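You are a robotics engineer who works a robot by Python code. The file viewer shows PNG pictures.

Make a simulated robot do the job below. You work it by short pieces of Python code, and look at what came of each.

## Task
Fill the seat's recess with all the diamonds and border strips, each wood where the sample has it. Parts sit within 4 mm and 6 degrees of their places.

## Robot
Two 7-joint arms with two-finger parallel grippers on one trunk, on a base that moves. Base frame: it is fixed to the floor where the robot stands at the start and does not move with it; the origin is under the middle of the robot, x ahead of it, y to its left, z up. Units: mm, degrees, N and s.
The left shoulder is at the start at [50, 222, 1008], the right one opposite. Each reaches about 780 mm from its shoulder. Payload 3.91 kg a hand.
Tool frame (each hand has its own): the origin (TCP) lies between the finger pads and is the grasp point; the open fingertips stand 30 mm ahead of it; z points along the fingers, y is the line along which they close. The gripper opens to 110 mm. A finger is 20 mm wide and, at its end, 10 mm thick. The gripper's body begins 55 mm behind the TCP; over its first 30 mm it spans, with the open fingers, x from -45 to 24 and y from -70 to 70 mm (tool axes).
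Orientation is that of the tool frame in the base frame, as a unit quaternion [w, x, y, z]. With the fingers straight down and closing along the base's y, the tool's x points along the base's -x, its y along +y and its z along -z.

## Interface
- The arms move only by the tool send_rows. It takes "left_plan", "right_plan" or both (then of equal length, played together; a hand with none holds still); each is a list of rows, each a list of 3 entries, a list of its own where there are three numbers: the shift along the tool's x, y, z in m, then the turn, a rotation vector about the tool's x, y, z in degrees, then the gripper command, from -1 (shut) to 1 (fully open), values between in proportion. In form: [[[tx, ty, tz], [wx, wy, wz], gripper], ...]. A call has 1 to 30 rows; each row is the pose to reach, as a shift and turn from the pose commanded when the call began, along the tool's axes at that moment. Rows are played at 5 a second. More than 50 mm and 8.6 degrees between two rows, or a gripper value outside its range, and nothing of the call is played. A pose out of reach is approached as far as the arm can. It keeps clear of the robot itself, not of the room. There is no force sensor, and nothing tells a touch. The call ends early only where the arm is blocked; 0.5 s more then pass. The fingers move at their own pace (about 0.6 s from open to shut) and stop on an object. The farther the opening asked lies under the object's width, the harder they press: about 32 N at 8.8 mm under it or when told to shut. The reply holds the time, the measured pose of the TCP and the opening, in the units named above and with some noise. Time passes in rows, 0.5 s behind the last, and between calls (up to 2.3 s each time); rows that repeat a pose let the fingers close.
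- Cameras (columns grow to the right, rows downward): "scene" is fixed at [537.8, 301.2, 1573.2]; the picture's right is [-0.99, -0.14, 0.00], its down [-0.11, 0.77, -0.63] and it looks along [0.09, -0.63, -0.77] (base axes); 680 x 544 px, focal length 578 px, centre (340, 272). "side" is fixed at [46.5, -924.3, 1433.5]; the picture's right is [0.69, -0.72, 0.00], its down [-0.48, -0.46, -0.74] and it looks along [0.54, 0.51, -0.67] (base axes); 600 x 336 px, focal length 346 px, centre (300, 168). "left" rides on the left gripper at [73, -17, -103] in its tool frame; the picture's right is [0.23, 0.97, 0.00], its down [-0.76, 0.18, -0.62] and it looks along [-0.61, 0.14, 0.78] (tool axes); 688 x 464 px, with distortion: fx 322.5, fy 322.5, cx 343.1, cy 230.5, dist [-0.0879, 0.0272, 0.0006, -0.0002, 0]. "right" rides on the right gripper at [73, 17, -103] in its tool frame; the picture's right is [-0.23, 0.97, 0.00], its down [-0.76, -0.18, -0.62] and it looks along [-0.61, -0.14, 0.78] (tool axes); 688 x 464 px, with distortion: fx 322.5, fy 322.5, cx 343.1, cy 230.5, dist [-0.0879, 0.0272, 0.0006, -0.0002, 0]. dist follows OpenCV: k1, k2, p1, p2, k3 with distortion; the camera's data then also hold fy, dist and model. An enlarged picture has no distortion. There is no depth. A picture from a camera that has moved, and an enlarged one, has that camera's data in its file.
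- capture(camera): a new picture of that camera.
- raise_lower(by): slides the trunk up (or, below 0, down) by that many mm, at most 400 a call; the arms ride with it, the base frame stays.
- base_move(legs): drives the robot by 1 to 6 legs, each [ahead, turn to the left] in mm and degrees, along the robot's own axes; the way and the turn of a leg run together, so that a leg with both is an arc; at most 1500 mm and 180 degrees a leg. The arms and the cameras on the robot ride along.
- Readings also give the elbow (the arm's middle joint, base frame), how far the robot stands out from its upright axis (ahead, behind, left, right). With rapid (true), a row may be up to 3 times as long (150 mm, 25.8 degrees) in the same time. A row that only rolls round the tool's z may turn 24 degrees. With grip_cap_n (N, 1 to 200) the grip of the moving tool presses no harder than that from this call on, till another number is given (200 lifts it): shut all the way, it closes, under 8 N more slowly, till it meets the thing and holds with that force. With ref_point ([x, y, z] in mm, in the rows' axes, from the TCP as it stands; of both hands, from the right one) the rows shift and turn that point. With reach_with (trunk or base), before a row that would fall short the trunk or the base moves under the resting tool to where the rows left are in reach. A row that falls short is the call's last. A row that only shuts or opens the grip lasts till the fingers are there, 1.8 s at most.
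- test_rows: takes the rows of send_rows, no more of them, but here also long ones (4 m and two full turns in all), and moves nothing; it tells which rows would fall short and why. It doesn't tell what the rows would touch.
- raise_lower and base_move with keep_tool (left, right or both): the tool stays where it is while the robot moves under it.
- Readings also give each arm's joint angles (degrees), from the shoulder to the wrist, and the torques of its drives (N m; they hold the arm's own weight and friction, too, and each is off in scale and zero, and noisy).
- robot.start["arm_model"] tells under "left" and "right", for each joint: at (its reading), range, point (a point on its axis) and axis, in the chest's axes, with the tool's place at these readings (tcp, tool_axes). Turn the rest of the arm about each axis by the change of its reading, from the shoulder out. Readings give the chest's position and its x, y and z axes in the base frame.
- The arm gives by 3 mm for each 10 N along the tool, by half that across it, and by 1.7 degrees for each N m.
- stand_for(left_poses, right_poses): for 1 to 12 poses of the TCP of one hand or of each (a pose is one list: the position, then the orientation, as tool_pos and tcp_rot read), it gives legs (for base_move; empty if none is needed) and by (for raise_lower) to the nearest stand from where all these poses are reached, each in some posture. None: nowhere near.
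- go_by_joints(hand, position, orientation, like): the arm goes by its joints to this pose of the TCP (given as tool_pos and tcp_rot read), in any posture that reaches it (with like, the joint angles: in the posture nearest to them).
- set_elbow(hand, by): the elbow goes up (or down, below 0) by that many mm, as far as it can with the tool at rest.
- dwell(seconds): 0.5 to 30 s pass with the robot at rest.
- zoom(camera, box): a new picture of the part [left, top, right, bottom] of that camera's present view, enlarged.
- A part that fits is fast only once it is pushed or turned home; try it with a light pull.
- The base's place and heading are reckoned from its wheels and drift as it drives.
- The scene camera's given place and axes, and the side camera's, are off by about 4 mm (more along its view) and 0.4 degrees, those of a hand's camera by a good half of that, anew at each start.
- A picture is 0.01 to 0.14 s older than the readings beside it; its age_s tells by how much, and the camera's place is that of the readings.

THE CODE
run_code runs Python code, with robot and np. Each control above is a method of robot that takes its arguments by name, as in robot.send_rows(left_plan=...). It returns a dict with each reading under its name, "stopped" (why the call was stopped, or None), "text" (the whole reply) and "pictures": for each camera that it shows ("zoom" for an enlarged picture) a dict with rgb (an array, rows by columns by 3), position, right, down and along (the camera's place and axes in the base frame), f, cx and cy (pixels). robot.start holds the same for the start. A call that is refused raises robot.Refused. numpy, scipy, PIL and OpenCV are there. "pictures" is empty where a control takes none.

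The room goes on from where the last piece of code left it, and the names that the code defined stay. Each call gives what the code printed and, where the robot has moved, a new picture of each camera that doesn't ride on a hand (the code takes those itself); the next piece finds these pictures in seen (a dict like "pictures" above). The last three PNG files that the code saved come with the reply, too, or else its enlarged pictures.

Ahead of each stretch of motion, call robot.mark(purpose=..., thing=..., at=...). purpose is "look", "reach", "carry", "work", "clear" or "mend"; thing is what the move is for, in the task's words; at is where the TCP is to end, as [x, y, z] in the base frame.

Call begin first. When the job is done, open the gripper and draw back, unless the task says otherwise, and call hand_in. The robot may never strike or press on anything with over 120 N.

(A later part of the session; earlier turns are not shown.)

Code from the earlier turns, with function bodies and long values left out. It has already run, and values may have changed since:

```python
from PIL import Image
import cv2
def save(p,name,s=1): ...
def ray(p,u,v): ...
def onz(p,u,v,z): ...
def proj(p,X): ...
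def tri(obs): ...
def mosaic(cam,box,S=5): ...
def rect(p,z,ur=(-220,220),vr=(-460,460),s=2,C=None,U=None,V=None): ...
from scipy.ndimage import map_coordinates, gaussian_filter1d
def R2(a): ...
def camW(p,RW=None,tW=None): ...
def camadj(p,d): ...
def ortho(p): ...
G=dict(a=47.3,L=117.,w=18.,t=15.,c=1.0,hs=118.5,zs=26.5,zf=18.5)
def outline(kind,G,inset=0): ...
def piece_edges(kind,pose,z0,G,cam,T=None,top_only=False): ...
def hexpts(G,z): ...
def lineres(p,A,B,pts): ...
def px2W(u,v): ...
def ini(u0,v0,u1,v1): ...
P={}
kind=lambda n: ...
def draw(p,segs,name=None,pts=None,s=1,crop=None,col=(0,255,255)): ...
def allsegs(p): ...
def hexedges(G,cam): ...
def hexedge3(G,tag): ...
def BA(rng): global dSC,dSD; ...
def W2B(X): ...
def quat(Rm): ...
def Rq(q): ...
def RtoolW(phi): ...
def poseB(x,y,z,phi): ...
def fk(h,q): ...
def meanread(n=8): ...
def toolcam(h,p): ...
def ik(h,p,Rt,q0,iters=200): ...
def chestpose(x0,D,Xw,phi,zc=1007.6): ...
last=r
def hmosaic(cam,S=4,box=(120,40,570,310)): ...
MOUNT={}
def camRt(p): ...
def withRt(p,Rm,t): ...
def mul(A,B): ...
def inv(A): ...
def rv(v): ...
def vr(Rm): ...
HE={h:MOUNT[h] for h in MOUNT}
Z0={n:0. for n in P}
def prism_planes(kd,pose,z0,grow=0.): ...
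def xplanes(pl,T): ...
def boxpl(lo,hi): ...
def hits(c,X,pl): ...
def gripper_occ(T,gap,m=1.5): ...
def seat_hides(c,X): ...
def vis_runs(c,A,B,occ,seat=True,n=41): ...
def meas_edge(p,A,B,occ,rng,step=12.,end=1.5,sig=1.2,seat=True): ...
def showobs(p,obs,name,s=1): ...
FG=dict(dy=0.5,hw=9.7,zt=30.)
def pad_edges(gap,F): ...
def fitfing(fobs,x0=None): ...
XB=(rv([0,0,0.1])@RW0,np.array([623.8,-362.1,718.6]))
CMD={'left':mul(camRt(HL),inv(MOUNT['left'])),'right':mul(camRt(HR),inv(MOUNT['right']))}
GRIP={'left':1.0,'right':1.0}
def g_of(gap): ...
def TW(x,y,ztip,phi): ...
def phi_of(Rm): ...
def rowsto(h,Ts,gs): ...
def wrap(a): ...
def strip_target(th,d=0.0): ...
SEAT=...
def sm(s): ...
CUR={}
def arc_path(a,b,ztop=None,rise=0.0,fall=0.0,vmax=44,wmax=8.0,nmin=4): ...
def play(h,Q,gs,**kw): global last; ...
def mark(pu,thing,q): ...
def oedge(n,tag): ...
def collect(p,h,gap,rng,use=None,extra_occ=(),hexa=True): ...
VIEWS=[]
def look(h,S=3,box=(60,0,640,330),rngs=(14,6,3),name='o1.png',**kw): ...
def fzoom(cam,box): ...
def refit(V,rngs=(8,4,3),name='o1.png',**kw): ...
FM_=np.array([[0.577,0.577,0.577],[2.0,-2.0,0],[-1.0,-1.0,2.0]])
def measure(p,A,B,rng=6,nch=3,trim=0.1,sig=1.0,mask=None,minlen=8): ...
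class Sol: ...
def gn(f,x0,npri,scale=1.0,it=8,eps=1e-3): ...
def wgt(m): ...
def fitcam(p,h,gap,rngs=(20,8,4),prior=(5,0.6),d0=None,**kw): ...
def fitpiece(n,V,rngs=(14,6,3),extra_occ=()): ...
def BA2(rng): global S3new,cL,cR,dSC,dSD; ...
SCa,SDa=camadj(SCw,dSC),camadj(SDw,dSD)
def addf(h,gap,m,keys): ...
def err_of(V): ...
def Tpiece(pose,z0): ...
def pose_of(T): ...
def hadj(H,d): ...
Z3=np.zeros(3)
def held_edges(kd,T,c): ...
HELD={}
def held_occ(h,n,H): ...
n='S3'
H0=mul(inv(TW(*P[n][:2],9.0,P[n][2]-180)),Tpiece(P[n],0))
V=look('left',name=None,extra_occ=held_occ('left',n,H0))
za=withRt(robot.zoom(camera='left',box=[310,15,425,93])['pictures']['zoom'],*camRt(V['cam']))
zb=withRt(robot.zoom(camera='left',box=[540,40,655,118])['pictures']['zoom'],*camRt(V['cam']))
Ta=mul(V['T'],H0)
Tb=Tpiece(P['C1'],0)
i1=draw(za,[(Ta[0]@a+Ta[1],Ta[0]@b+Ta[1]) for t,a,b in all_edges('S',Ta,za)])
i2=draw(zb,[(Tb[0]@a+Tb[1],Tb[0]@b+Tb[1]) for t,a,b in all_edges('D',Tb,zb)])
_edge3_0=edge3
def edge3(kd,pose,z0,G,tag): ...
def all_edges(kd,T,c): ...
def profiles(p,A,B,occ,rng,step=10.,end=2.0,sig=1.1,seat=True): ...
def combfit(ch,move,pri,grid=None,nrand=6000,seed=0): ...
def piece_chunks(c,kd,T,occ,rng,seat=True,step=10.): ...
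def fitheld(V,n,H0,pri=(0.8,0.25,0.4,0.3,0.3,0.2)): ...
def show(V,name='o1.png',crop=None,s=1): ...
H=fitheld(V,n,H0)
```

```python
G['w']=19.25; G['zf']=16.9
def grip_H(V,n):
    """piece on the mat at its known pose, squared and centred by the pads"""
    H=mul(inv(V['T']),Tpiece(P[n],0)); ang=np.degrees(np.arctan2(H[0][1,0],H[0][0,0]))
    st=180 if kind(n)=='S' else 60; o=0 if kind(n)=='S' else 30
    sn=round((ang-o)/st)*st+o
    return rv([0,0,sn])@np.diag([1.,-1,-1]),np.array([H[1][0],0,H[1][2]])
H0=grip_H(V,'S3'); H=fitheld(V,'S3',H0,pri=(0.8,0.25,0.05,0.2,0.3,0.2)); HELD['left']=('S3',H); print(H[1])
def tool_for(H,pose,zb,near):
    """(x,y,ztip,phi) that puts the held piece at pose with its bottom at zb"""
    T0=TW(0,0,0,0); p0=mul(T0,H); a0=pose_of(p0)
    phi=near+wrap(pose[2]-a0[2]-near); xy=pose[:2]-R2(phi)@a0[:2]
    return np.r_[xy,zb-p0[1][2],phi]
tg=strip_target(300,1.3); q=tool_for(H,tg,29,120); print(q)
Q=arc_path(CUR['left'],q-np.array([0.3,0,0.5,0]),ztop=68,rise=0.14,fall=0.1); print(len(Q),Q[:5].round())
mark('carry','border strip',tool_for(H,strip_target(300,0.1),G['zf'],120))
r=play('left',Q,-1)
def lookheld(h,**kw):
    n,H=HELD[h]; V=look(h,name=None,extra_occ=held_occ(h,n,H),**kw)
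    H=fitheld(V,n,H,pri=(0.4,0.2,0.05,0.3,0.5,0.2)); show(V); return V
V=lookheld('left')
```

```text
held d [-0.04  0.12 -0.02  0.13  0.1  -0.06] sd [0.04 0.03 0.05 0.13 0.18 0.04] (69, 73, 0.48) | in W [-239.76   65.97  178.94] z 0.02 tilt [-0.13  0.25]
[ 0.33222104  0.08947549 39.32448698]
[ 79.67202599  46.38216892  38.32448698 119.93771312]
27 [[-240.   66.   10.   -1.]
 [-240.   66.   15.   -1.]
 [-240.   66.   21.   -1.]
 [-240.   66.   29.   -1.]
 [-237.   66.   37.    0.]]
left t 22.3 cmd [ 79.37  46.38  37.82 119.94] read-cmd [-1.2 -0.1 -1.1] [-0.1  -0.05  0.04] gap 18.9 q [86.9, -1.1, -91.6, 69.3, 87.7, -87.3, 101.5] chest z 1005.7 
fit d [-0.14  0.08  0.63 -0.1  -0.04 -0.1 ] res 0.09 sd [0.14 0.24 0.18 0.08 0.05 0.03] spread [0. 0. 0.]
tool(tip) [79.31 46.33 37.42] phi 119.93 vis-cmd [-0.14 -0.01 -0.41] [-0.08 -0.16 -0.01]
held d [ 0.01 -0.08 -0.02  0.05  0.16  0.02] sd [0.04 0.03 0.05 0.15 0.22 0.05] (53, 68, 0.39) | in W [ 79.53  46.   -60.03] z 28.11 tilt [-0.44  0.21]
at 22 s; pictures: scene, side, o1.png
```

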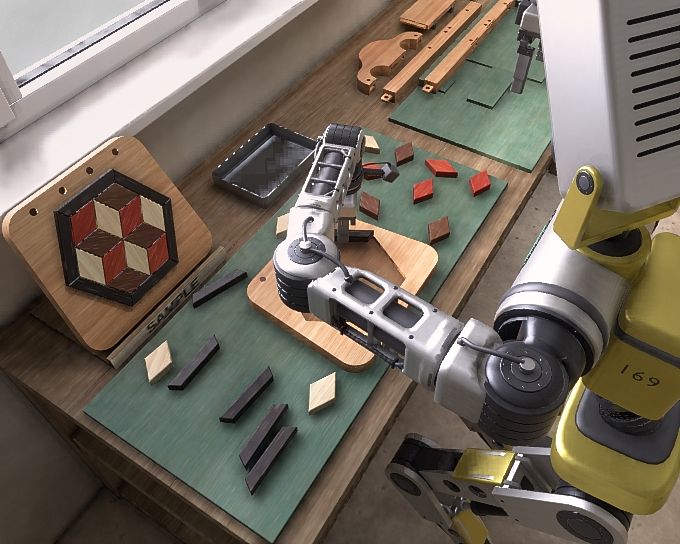

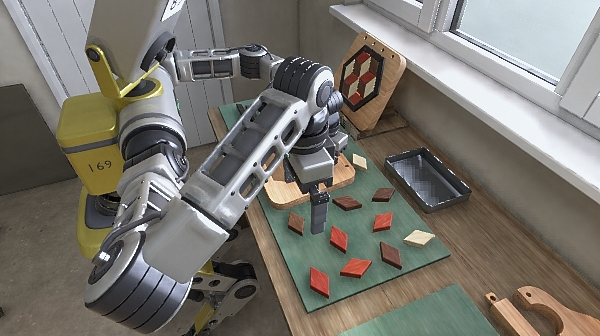

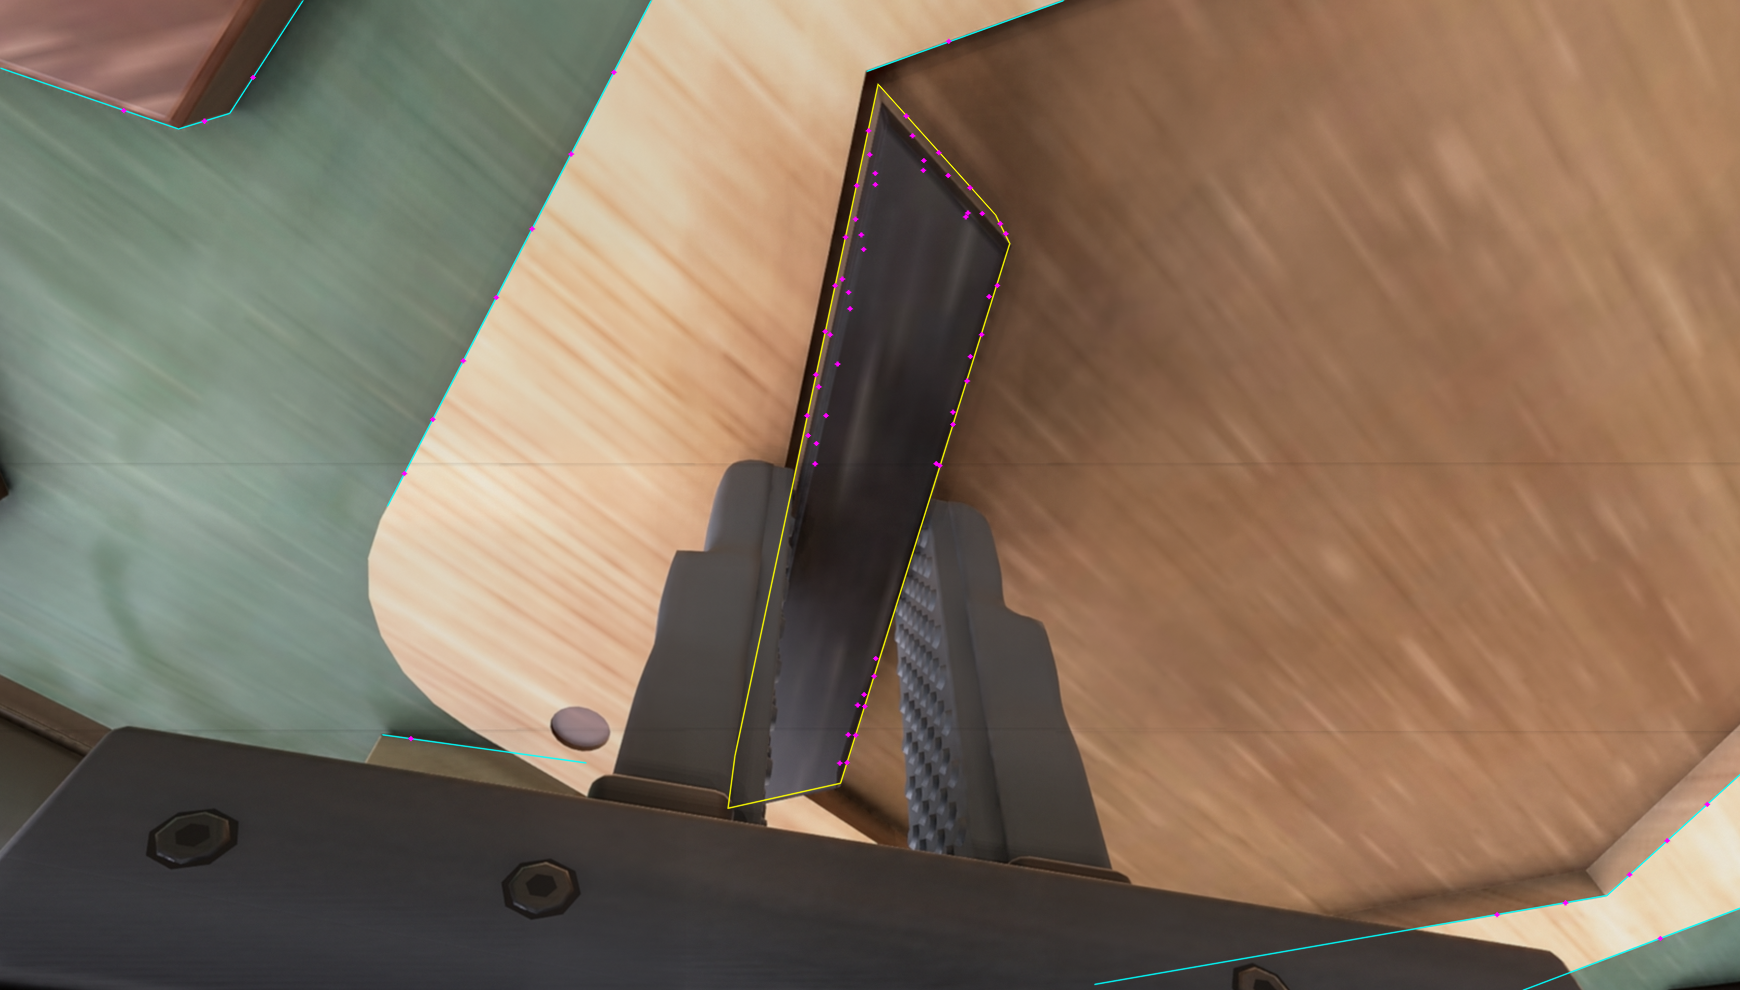

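```python
c=V['cam']; hf=hexpts(G,G['zf'])
for i in (2,1):
    a,b=hf[i],hf[i+1]; m=meas_edge(c,a,b,gripper_occ(V['T'],19),6,seat=False)
    if len(m): print(i,gn(lambda x:lineres(c,a+[0,0,x[0]],b+[0,0,x[0]],m),[0.],0).x+G['zf'],m[:,2].round(1))
def piece_err(V):
    """tool command error, judged from where the held piece really is"""
    return err_of(V)
def cmd_for(V,pose,zb):
    return tool_for(V['H'],pose,zb,CUR[V['h']][3])-err_of(V)
q1=cmd_for(V,strip_target(300,1.2),22); q2=cmd_for(V,strip_target(300,0.8),18.5); q3=cmd_for(V,strip_target(300,0.1),G['zf']+0.4)
Q=np.array([(CUR['left']+q1)/2,q1,q2,q3]); print(Q.round(2))
r=play('left',Q,-1); HELD['left']=('S3',V['H'])
V=lookheld('left')
```

```text
2 [15.43099725] [3.6 3.6 4.1]
1 [17.1244491] [2.2 3.5]
[[ 79.54  46.42  34.77 119.95]
 [ 79.72  46.47  31.72 119.97]
 [ 80.06  46.67  28.22 119.97]
 [ 80.67  47.02  27.02 119.97]]
left t 23.3 cmd [ 80.67  47.02  27.02 119.97] read-cmd [-0.8  0.5 -0.6] [-0.1  -0.05  0.01] gap 18.9 q [85.8, -1.6, -92.2, 68.3, 86.9, -86.5, 101.0] chest z 1005.8 
fit d [-0.14 -0.72 -0.48 -0.17  0.12 -0.1 ] res 0.05 sd [0.13 0.47 0.2  0.17 0.05 0.03] spread [0. 0. 0.]
tool(tip) [80.57 47.29 26.74] phi 119.92 vis-cmd [-0.15  0.38 -0.28] [-0.2  -0.09 -0.05]
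held d [-0.1   0.   -0.02 -0.43 -0.37  0.08] sd [0.04 0.03 0.05 0.14 0.19 0.05] (57, 68, 0.43) | in W [ 80.61  47.04 -60.13] z 17.44 tilt [0.18 0.23]
at 23 s; pictures: scene, side, o1.png
```

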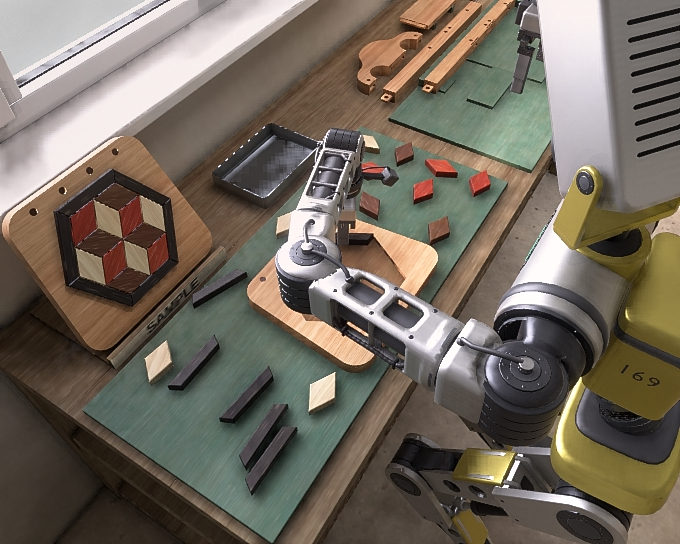

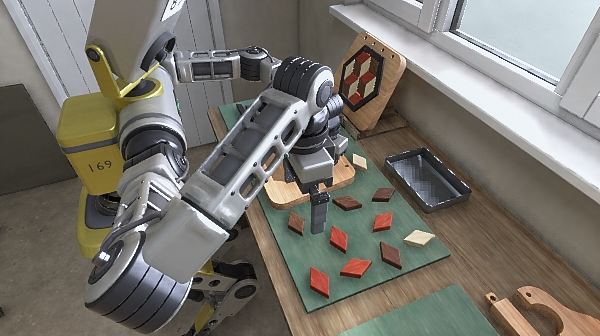

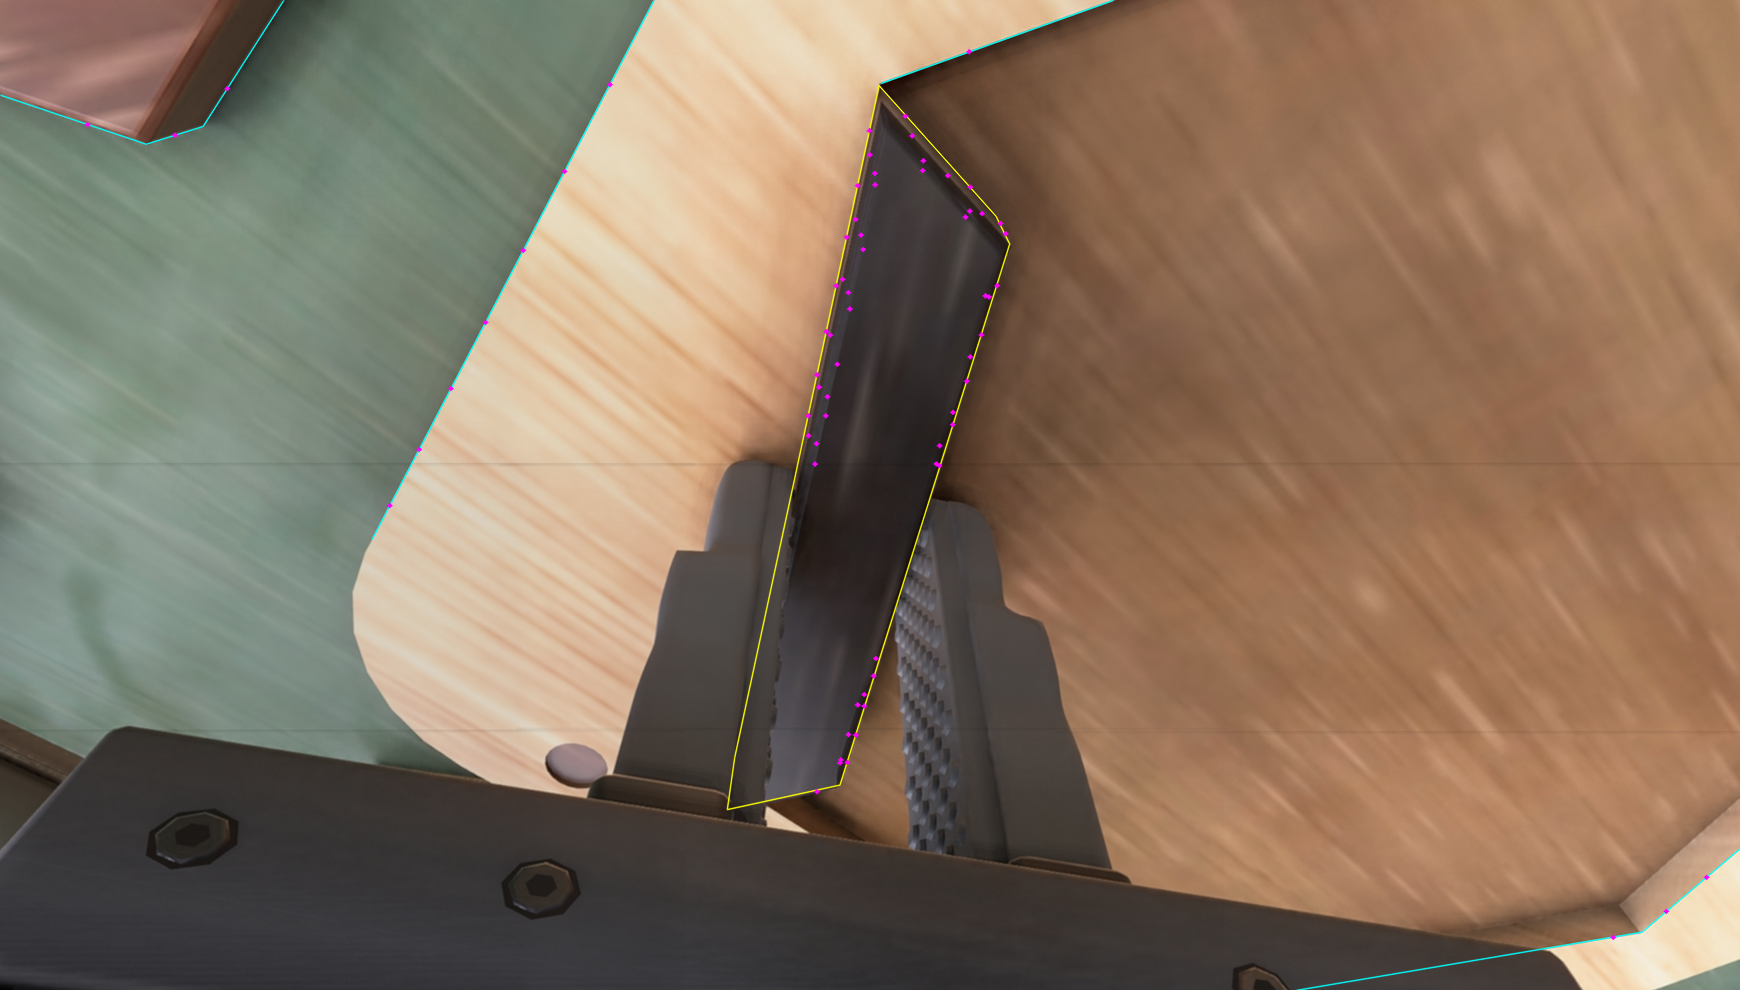

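```python
c=VIEWS[-2]['cam']
zz=withRt(robot.zoom(camera='left',box=[560,250,675,328])['pictures']['zoom'],*camRt(V['cam']))
sg=[]
for z_ in (G['zs'],16.9): hh=hexpts(G,z_); sg+=[(hh[1],hh[2]),(hh[2],hh[3])]
save(np.hstack([zz['rgb'],draw(zz,sg)]),'z1.png',1.3)
P['S3']=pose_of(mul(V['T'],V['H'])); Z0['S3']=G['zf']
def leave(h,tgt,gap_rel,gap_next,ztop=62,down=0.0):
    a=CUR[h].copy(); a[2]-=down
    Q=arc_path(a,tgt,ztop=ztop,rise=0.16,fall=0.1); n_=len(Q)
    gs=np.interp(np.arange(n_),[n_*0.3,n_*0.75],[g_of(gap_rel),g_of(gap_next)])
    return a,Q,gs
def hover_pick(n,phi,z=27.,along=0.):
    return np.r_[P[n][:2]+along*np.array([np.cos(np.radians(phi)),np.sin(np.radians(phi))]),z,phi]
a=CUR['left'].copy(); a[2]-=0.45
mark('clear','border strip',a)
r=play('left',[a,a],[-1,g_of(28)])
tgt=hover_pick('S4',P['S4'][2]); a,Q,gs=leave('left',tgt,28,34); print(len(Q))
mark('reach','border strip',np.r_[tgt[:2],9,tgt[3]])
r=play('left',Q,gs); HELD.pop('left')
V=look('left')
```

```text
left t 23.9 cmd [ 80.67  47.02  26.57 119.97] read-cmd [-0.6  0.3 -1.6] [-0.1  -0.05  0.01] gap 27.5 q [85.7, -1.6, -92.2, 68.3, 86.8, -86.4, 101.0] chest z 1005.7 
29
left t 29.8 cmd [-279.45    2.09   27.     -4.64] read-cmd [-2.5  0.8  0.1] [-0.41  0.01 -0.12] gap 34.2 q [85.8, 64.0, -92.8, 109.4, 86.2, -84.6, -48.1] chest z 1005.9 
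fit d [ 0.12 -0.62 -0.14  0.01 -0.11 -0.06] res 0.32 sd [0.16 0.09 0.07 0.03 0.06 0.01] spread [0. 0. 0.]
tool(tip) [-279.65    2.27   26.88] phi -4.72 vis-cmd [-0.23  0.31 -0.12] [-0.25 -0.05 -0.08]
at 30 s; pictures: scene, side, z1.png, o1.png
```

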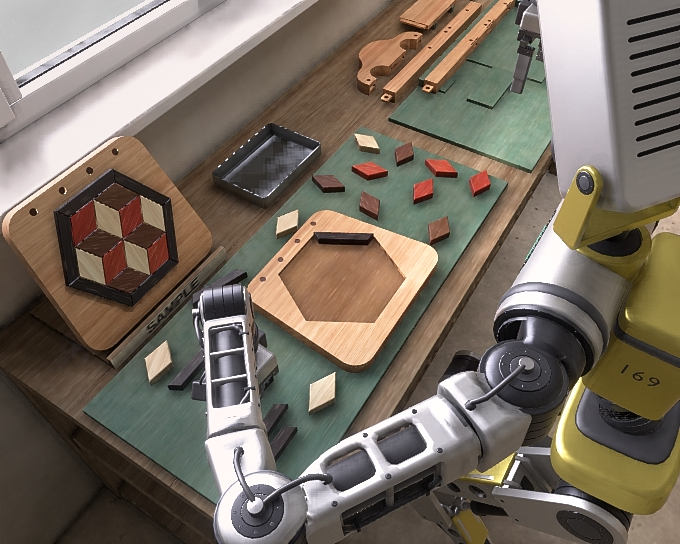

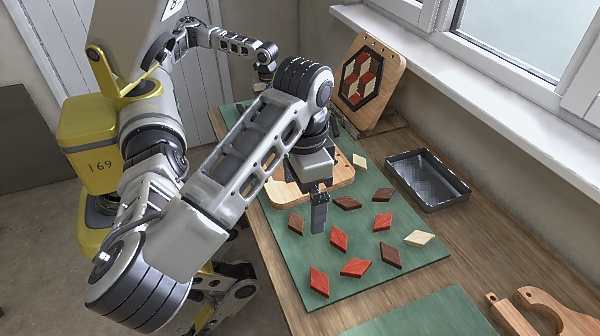

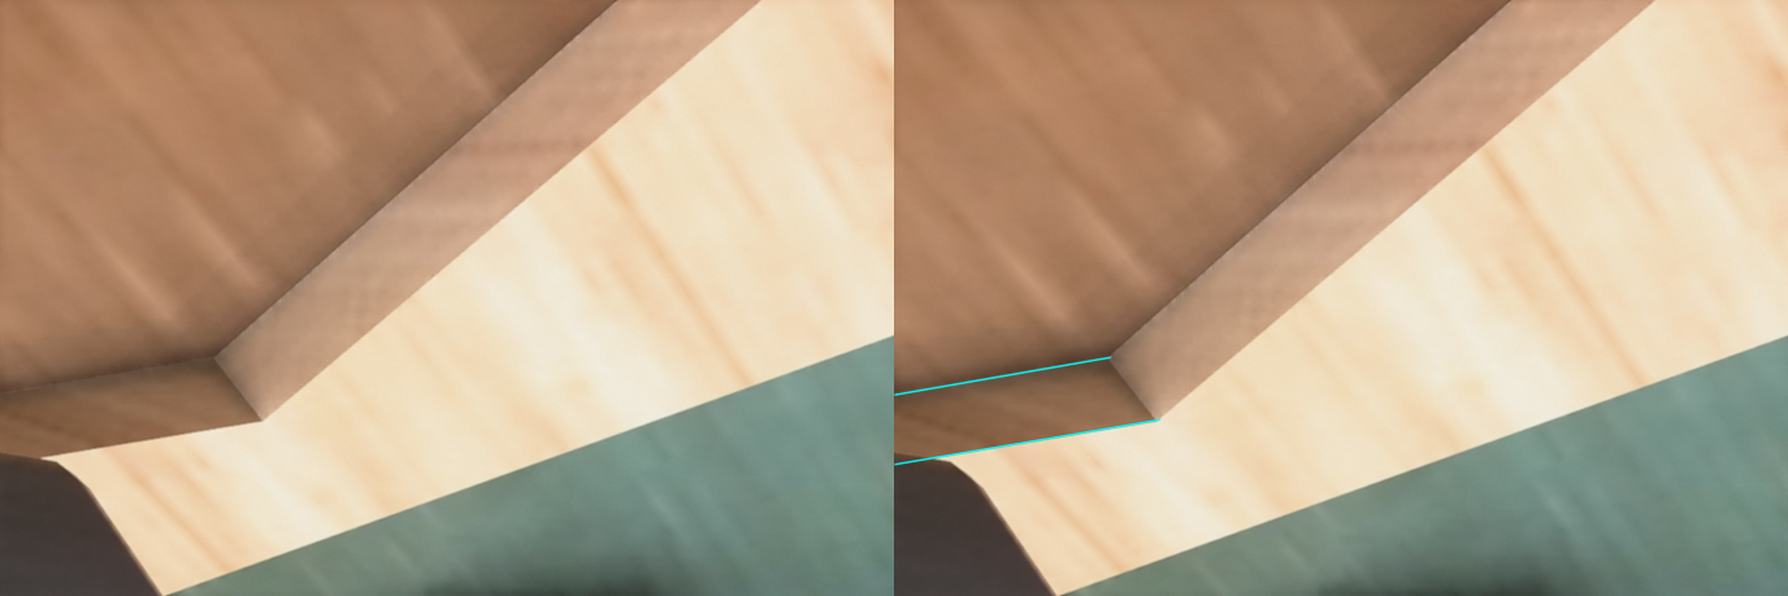

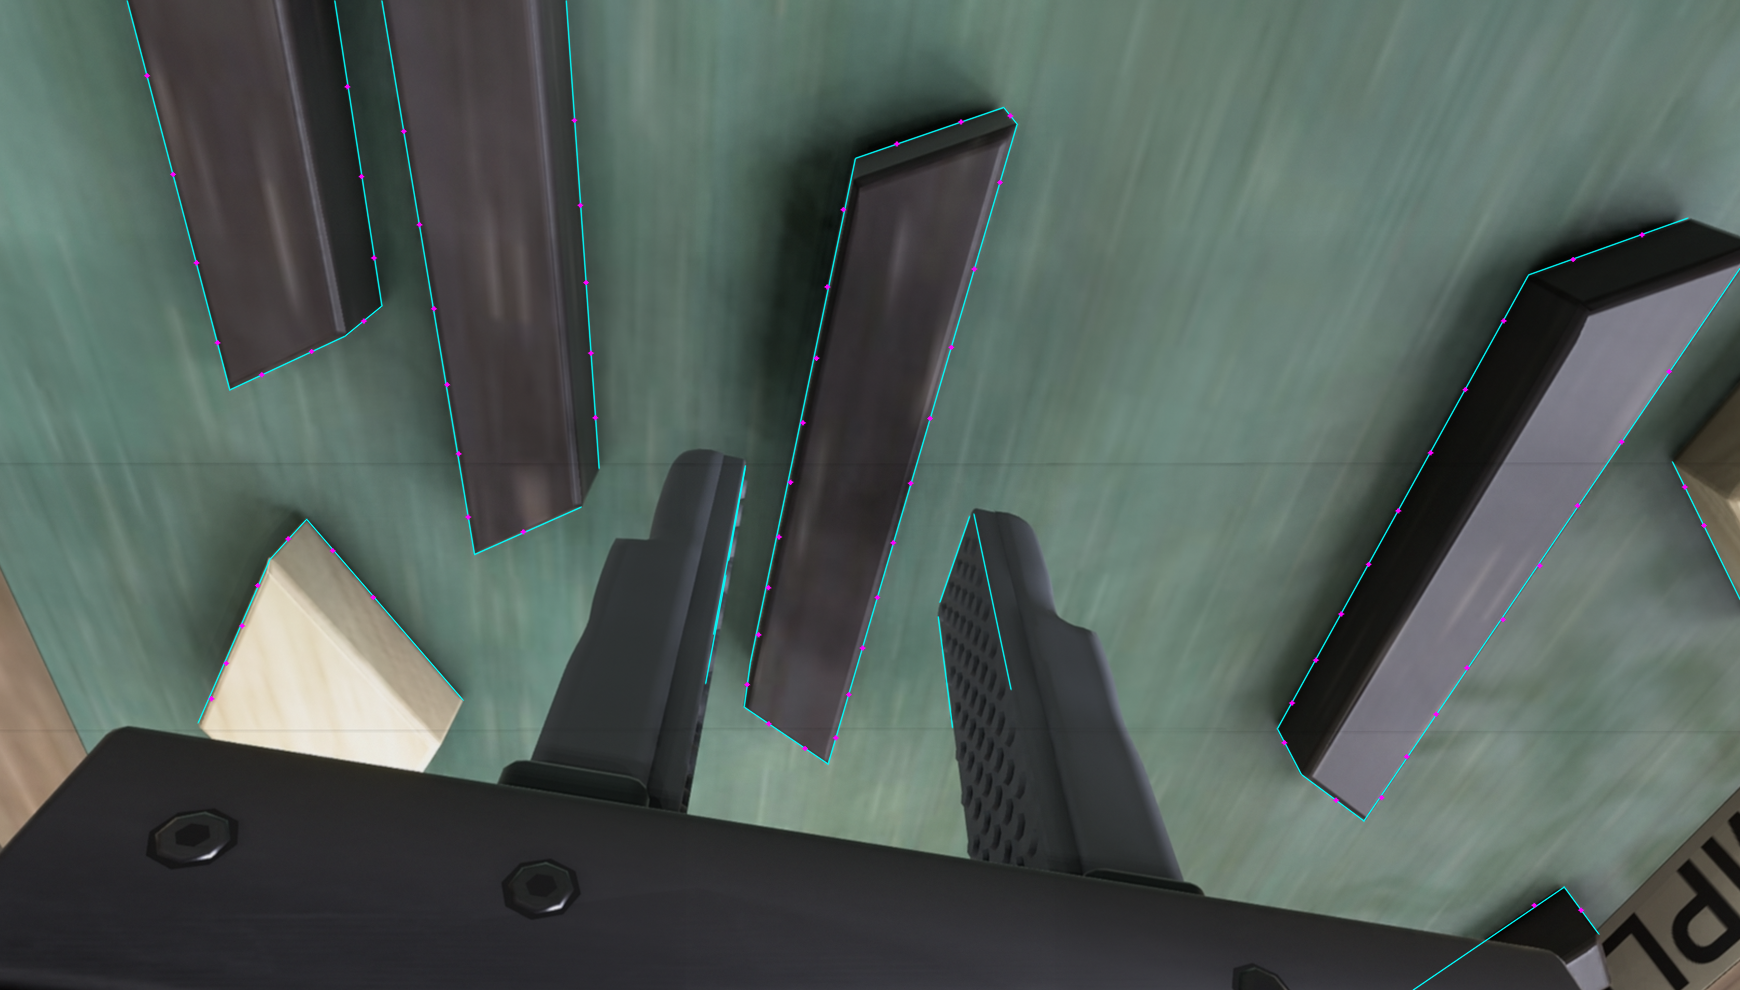

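```python
def seatview(cam='scene',S=6):
    box={'scene':[262,218,422,338],'side':[250,122,350,196]}[cam]
    m=mosaic(cam,box,S); return withRt(m,*camRt(SCa if cam=='scene' else SDa))
def placed(): return [n for n in P if Z0[n] is not None and Z0[n]>1]
def fit_placed(c,n,occ0=(),pri=(0.5,0.5,0.4),rng=12,apply=True):
    occ=list(occ0)+[prism_planes(kind(k_),P[k_],Z0[k_],-0.1) for k_ in P if k_!=n and Z0[k_] is not None and np.linalg.norm(P[k_][:2]-P[n][:2])<170]
    T=Tpiece(P[n],Z0[n]); ch=piece_chunks(c,kind(n),T,occ,rng,step=8.)
    if len(ch)<6: print(n,'hidden'); return None
    X=np.array([k_['X'] for k_ in ch])
    d,sd,pts,info=combfit(ch,lambda x:proj(c,(X-T[1])@rv([0,0,x[2]]).T+T[1]+[x[0],x[1],0]),pri,nrand=2500)
    if apply: P[n]=P[n]+d
    return d,sd,pts,info
SLOT={'S3':strip_target(300)}
def report(n,pose=None):
    pose=P[n] if pose is None else pose; s=SLOT[n]; d=pose[:2]-s[:2]; dl=R2(-s[2])@d
    return '%s off slot: world (%.2f, %.2f) local (%.2f, %.2f) turn %.2f'%(n,d[0],d[1],dl[0],dl[1],wrap(2*(pose[2]-s[2]))/2)
def scene_check(ns=None,cam='scene',apply=True,name='sc.png',s=1.6):
    c=seatview(cam); pts=[]
    occ=[prism_planes(kind(k_),P[k_],Z0[k_],0.7) for k_ in P if Z0[k_] is not None]; rs=[]
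    for t in [('O',k_) for k_ in SEAT]+[('H',i) for i in range(6)]:
        a,b=oedge(None,t); m=meas_edge(c,a,b,occ,4)
        if len(m): rs.append((t[1],round(float(np.median(lineres(c,a,b,m))),1)))
    print('seat edges px',rs)
    for n in (placed() if ns is None else ns):
        o=fit_placed(c,n,apply=apply)
        if o: print(report(n,P[n] if apply else P[n]+o[0]),'| d',o[0].round(2),o[3]); pts.append(o[2])
    sg=[edge3(kind(n),P[n],Z0[n],G,('s',i)) for n in placed() for i in range(4)]
    draw(c,sg,name,pts=np.vstack(pts) if pts else None,s=s); return c
c=scene_check()
```

```text
seat edges px [('back', -0.1), ('front', -0.3), ('L', -0.0), ('R', -0.1), (1, 0.1), (2, 0.1), (3, -0.1), (4, 0.0), (5, 0.2)]
S3 off slot: world (0.58, 0.82) local (-0.42, 0.92) turn -0.09 | d [0.86 0.48 0.04] (74, 76, 0.35)
at 30 s; pictures: sc.png
```

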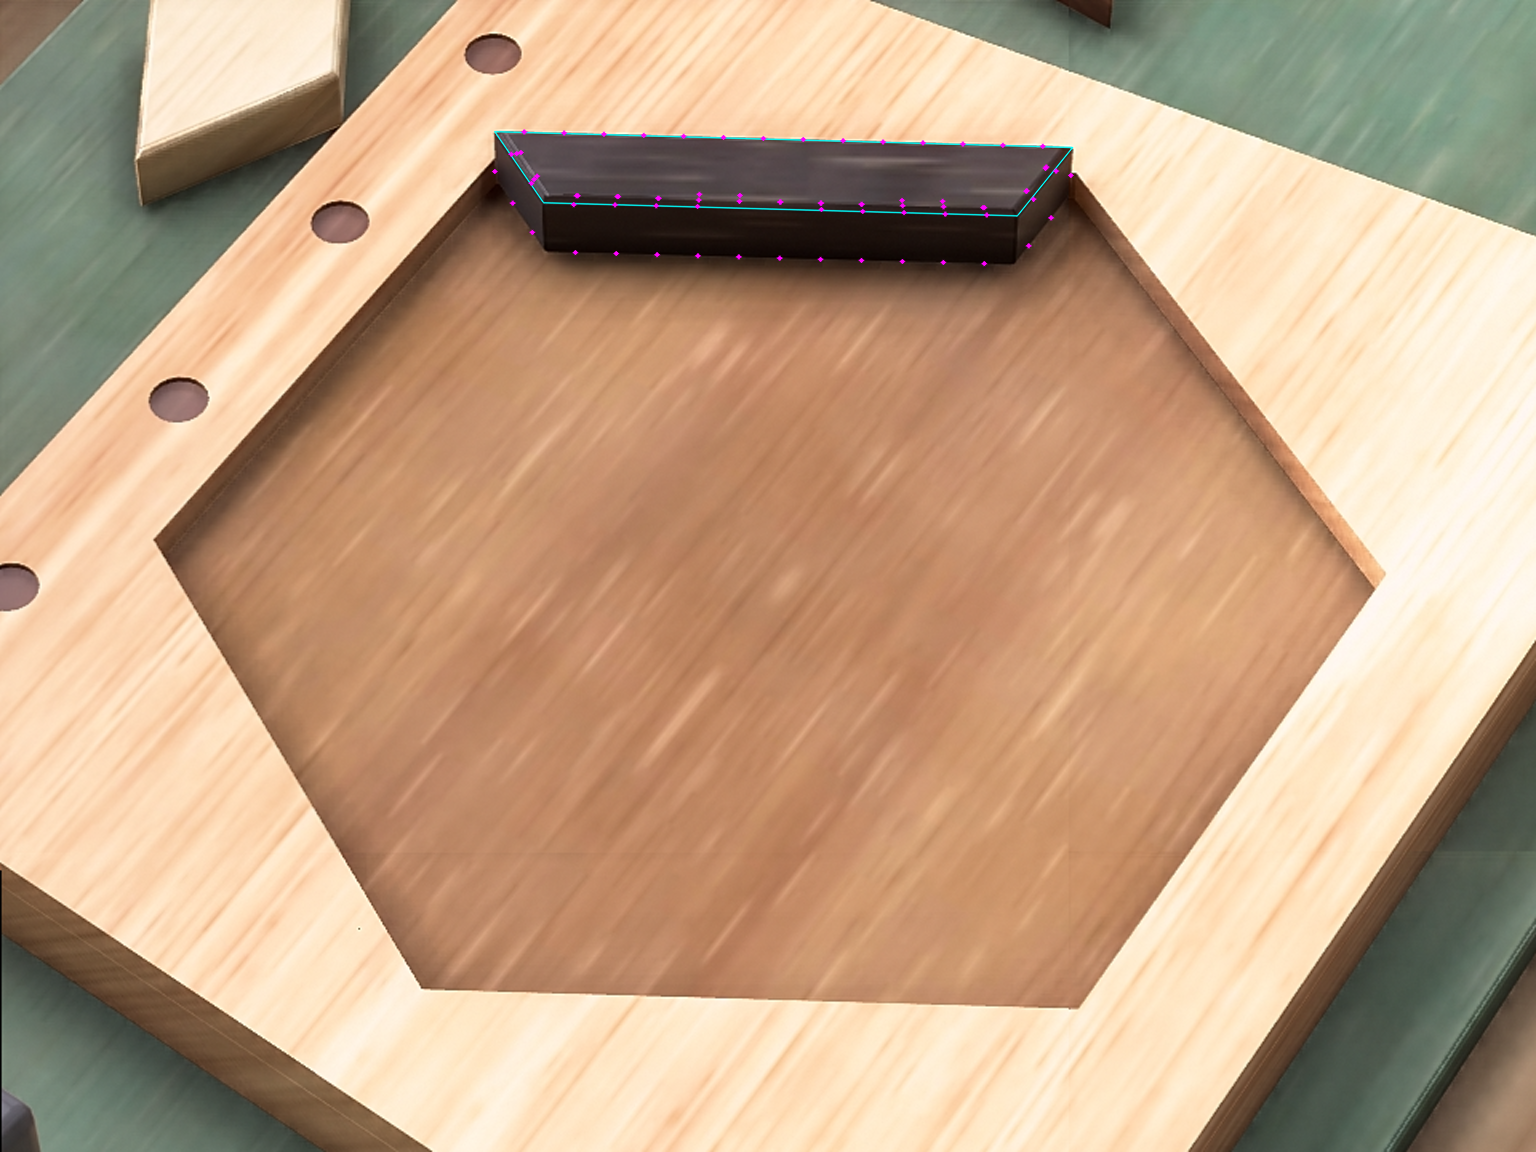

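```python
S3scene=(c,P['S3'].copy()); P['S3']=np.array([80.7,46.85,-60.07])
def tadj(T,d):
    tip=T[1]+30*T[0][:,2]; Rm=rv(d[3:]); return Rm@T[0],Rm@(T[1]-tip)+tip+d[:3]
def fittool(m,h,gap,Tc,rngs=(10,5,3),prior=(0.7,0.2),**kw):
    d=np.zeros(6); pri=np.repeat(prior,3); cam=lambda x:withRt(m,*mul(tadj(Tc,x),HE[h]))
    for rng in rngs:
        obs=collect(cam(d),h,gap,rng,**kw); E=[oedge(n,t) for n,t,_ in obs]
        def f(x):
            c=cam(x); return np.concatenate([lineres(c,a,b,o[2])*wgt(o[2])/(0.6 if o[0] is None else 1.0) for (a,b),o in zip(E,obs)]+[x/pri])
        s=gn(f,d,6,scale=max(1.5,rng/2.5)); d=s.x
    return cam(d),d,obs,np.median(np.abs(s.fun[:-6])),s.sd
ERR={h:np.zeros(6) for h in CMD}
def look(h,S=3,box=(20,0,680,330),name='o1.png',rngs=(10,5,3),prior=(0.7,0.2),**kw):
    robot.capture(camera=h)
    m=hmosaic(h,S,box); gap=last[h+'_finger_gap']; Tc=mul(inv(XB),CMD[h])
    kw.setdefault('use',[n for n in P if Z0[n]==0])
    c,d,obs,e,sd=fittool(m,h,gap,Tc,rngs=rngs,prior=prior,**kw); T=mul(camRt(c),inv(HE[h]))
    print('vis-cmd',d.round(2),'sd',sd.round(2),'res',round(e,2),'n',sum(len(o[2]) for o in obs),'| tip',(T[1]+T[0][:,2]*30).round(2),round(phi_of(T[0]),2))
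    V=dict(h=h,cam=c,TB=mul(camRt(m),inv(MOUNT[h])),cmd=CMD[h],gap=gap,obs=obs,T=T,d=d,P={k_:v.copy() for k_,v in P.items()},Z0=dict(Z0)); VIEWS.append(V)
    if len(VIEWS)>12: VIEWS[-13]['cam']=dict(VIEWS[-13]['cam'],rgb=None)
    if name:
        sg=[oedge(n,t) for n,t,_ in obs]+[(T[0]@a+T[1],T[0]@b+T[1]) for a,b in pad_edges(gap,FG).values()]
        draw(c,sg,name,pts=np.vstack([o[2] for o in obs]))
    return V
def arc_path(a,b,ztop=None,rise=0.0,fall=0.0,vmax=47,wmax=8.4,nmin=4):
    """a,b: (x,y,ztip,phi). With ztop: up first, across, down; rise/fall: rows before/after the crossing."""
    a=np.array(a,float); b=np.array(b,float)
    for n in range(nmin,31):
        t=np.arange(n+1.); r0,f0=(1.6,1.2) if ztop is not None else (0,fall*n)
        u=np.clip((t-r0)/(n-r0-f0),0,1); e=min(0.5,2.2/(n-r0-f0))
        hp=np.where(u<e,u*u/(2*e*(1-e)),np.where(u>1-e,1-(1-u)**2/(2*e*(1-e)),(u-e/2)/(1-e)))
        Q=a+hp[:,None]*(b-a)
        if ztop is None: Q[:,2]=a[2]+(b[2]-a[2])*sm(t/n)
        else: Q[:,2]=ztop+(a[2]-ztop)*(1-sm(t/3.6))+(b[2]-ztop)*sm((t-n+3.6)/3.6)
        dQ=np.diff(Q,axis=0)
        if n>=(8 if ztop is not None else nmin) and np.linalg.norm(dQ[:,:3],axis=1).max()<=vmax and np.abs(dQ[:,3]).max()<=wmax: return Q[1:]
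    raise ValueError('too long')
def grasp(h,n,V,phi,ztip,along=0.,side=0.,thing='border strip',cap=12):
    e=err_of(V); q=hover_pick(n,phi,ztip,along); q[:2]+=side*np.array([-np.sin(np.radians(phi)),np.cos(np.radians(phi))])
    tgt=q-e; a=CUR[h]
    Q=np.array([tgt,tgt,tgt,tgt,tgt]); Q[0,2]=a[2]+0.35*(tgt[2]-a[2]); Q[1,2]=a[2]+0.8*(tgt[2]-a[2])
    mark('reach',thing,tgt); play(h,Q,[GRIP[h]]*4+[-1],grip_cap_n=cap)
    H0=grip_H({'T':TW(*q)},n); Z0[n]=None
    V2=look(h,name=None,extra_occ=held_occ(h,n,H0))
    H=fitheld(V2,n,grip_H(V2,n),pri=(0.5,0.25,0.05,0.2,0.3,0.2)); HELD[h]=(n,H); print('H',H[1].round(2)); return V2
def carry(h,pose,zb,near,final,thing='border strip',ztop=66,e=np.array([0,0,-0.3,0])):
    n,H=HELD[h]; q=tool_for(H,pose,zb,near)-e
    Q=arc_path(CUR[h],q,ztop=ztop); print(len(Q),'rows')
    mark('carry',thing,tool_for(H,final[0],final[1],near)); play(h,Q,-1)
    return lookheld(h)
def lookheld(h,**kw):
    n,H=HELD[h]; V=look(h,name=None,extra_occ=held_occ(h,n,H),**kw)
    H=fitheld(V,n,H,pri=(0.4,0.2,0.05,0.2,0.4,0.15)); show(V)
    if n in SLOT: print(report(n,pose_of(mul(V['T'],H))))
    return V
fitpiece('S4',V,rngs=(5,3))
V=grasp('left','S4',V,P['S4'][2],9.0)
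SLOT['S4']=strip_target(0)
def off_slot(n,dx,dy): s=SLOT[n]; return np.r_[s[:2]+R2(s[2])@np.array([dx,dy]),s[2]]
V=carry('left',off_slot('S4',-0.7,-1.0),37,0,(SLOT['S4'],G['zf']))
```

```text
S4 [-279.45    2.09   -4.6 ] res 0.4 24 [0.05 0.03 0.05]
left t 32.4 cmd [-279.25    1.91    9.12   -4.52] read-cmd [-1.5  1.5 -1.6] [-0.25  0.04 -0.09] gap 18.9 q [83.6, 63.6, -93.5, 108.7, 84.4, -82.3, -48.1] chest z 1005.9 
vis-cmd [-0.34  0.73 -0.57 -0.17 -0.07 -0.13] sd [0.06 0.06 0.06 0.05 0.07 0.02] res 0.38 n 59 | tip [-279.58    2.64    8.56] -4.65
held d [-0.01  0.06 -0.04 -0.09  0.13 -0.1 ] sd [0.04 0.02 0.05 0.14 0.19 0.05] (72, 72, 0.73) | in W [-279.42    2.68   -4.55] z 0.03 tilt [0.05 0.07]
H [-0.15  0.07 38.52]
12 rows
left t 35.1 cmd [-0.85 92.33 45.82 -0.1 ] read-cmd [-0.4  1.2 -2.2] [ 0.16  0.03 -0.24] gap 18.9 q [87.6, 9.6, -91.1, 70.0, 88.0, -87.8, -28.9] chest z 1006.0 
vis-cmd [-0.35  0.29  0.05 -0.07  0.02 -0.27] sd [0.15 0.23 0.58 0.17 0.16 0.06] res 0.13 n 11 | tip [-1.2  92.62 45.87] -0.37
held d [ 0.04 -0.02 -0.02 -0.09  0.1   0.03] sd [0.04 0.02 0.05 0.14 0.21 0.05] (67, 69, 0.66) | in W [-1.12 92.67 -0.3 ] z 37.37 tilt [ 0.25 -0.11]
S4 off slot: world (-1.12, -0.72) local (-1.12, -0.72) turn -0.30
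at 35 s; pictures: scene, side, o1.png
```

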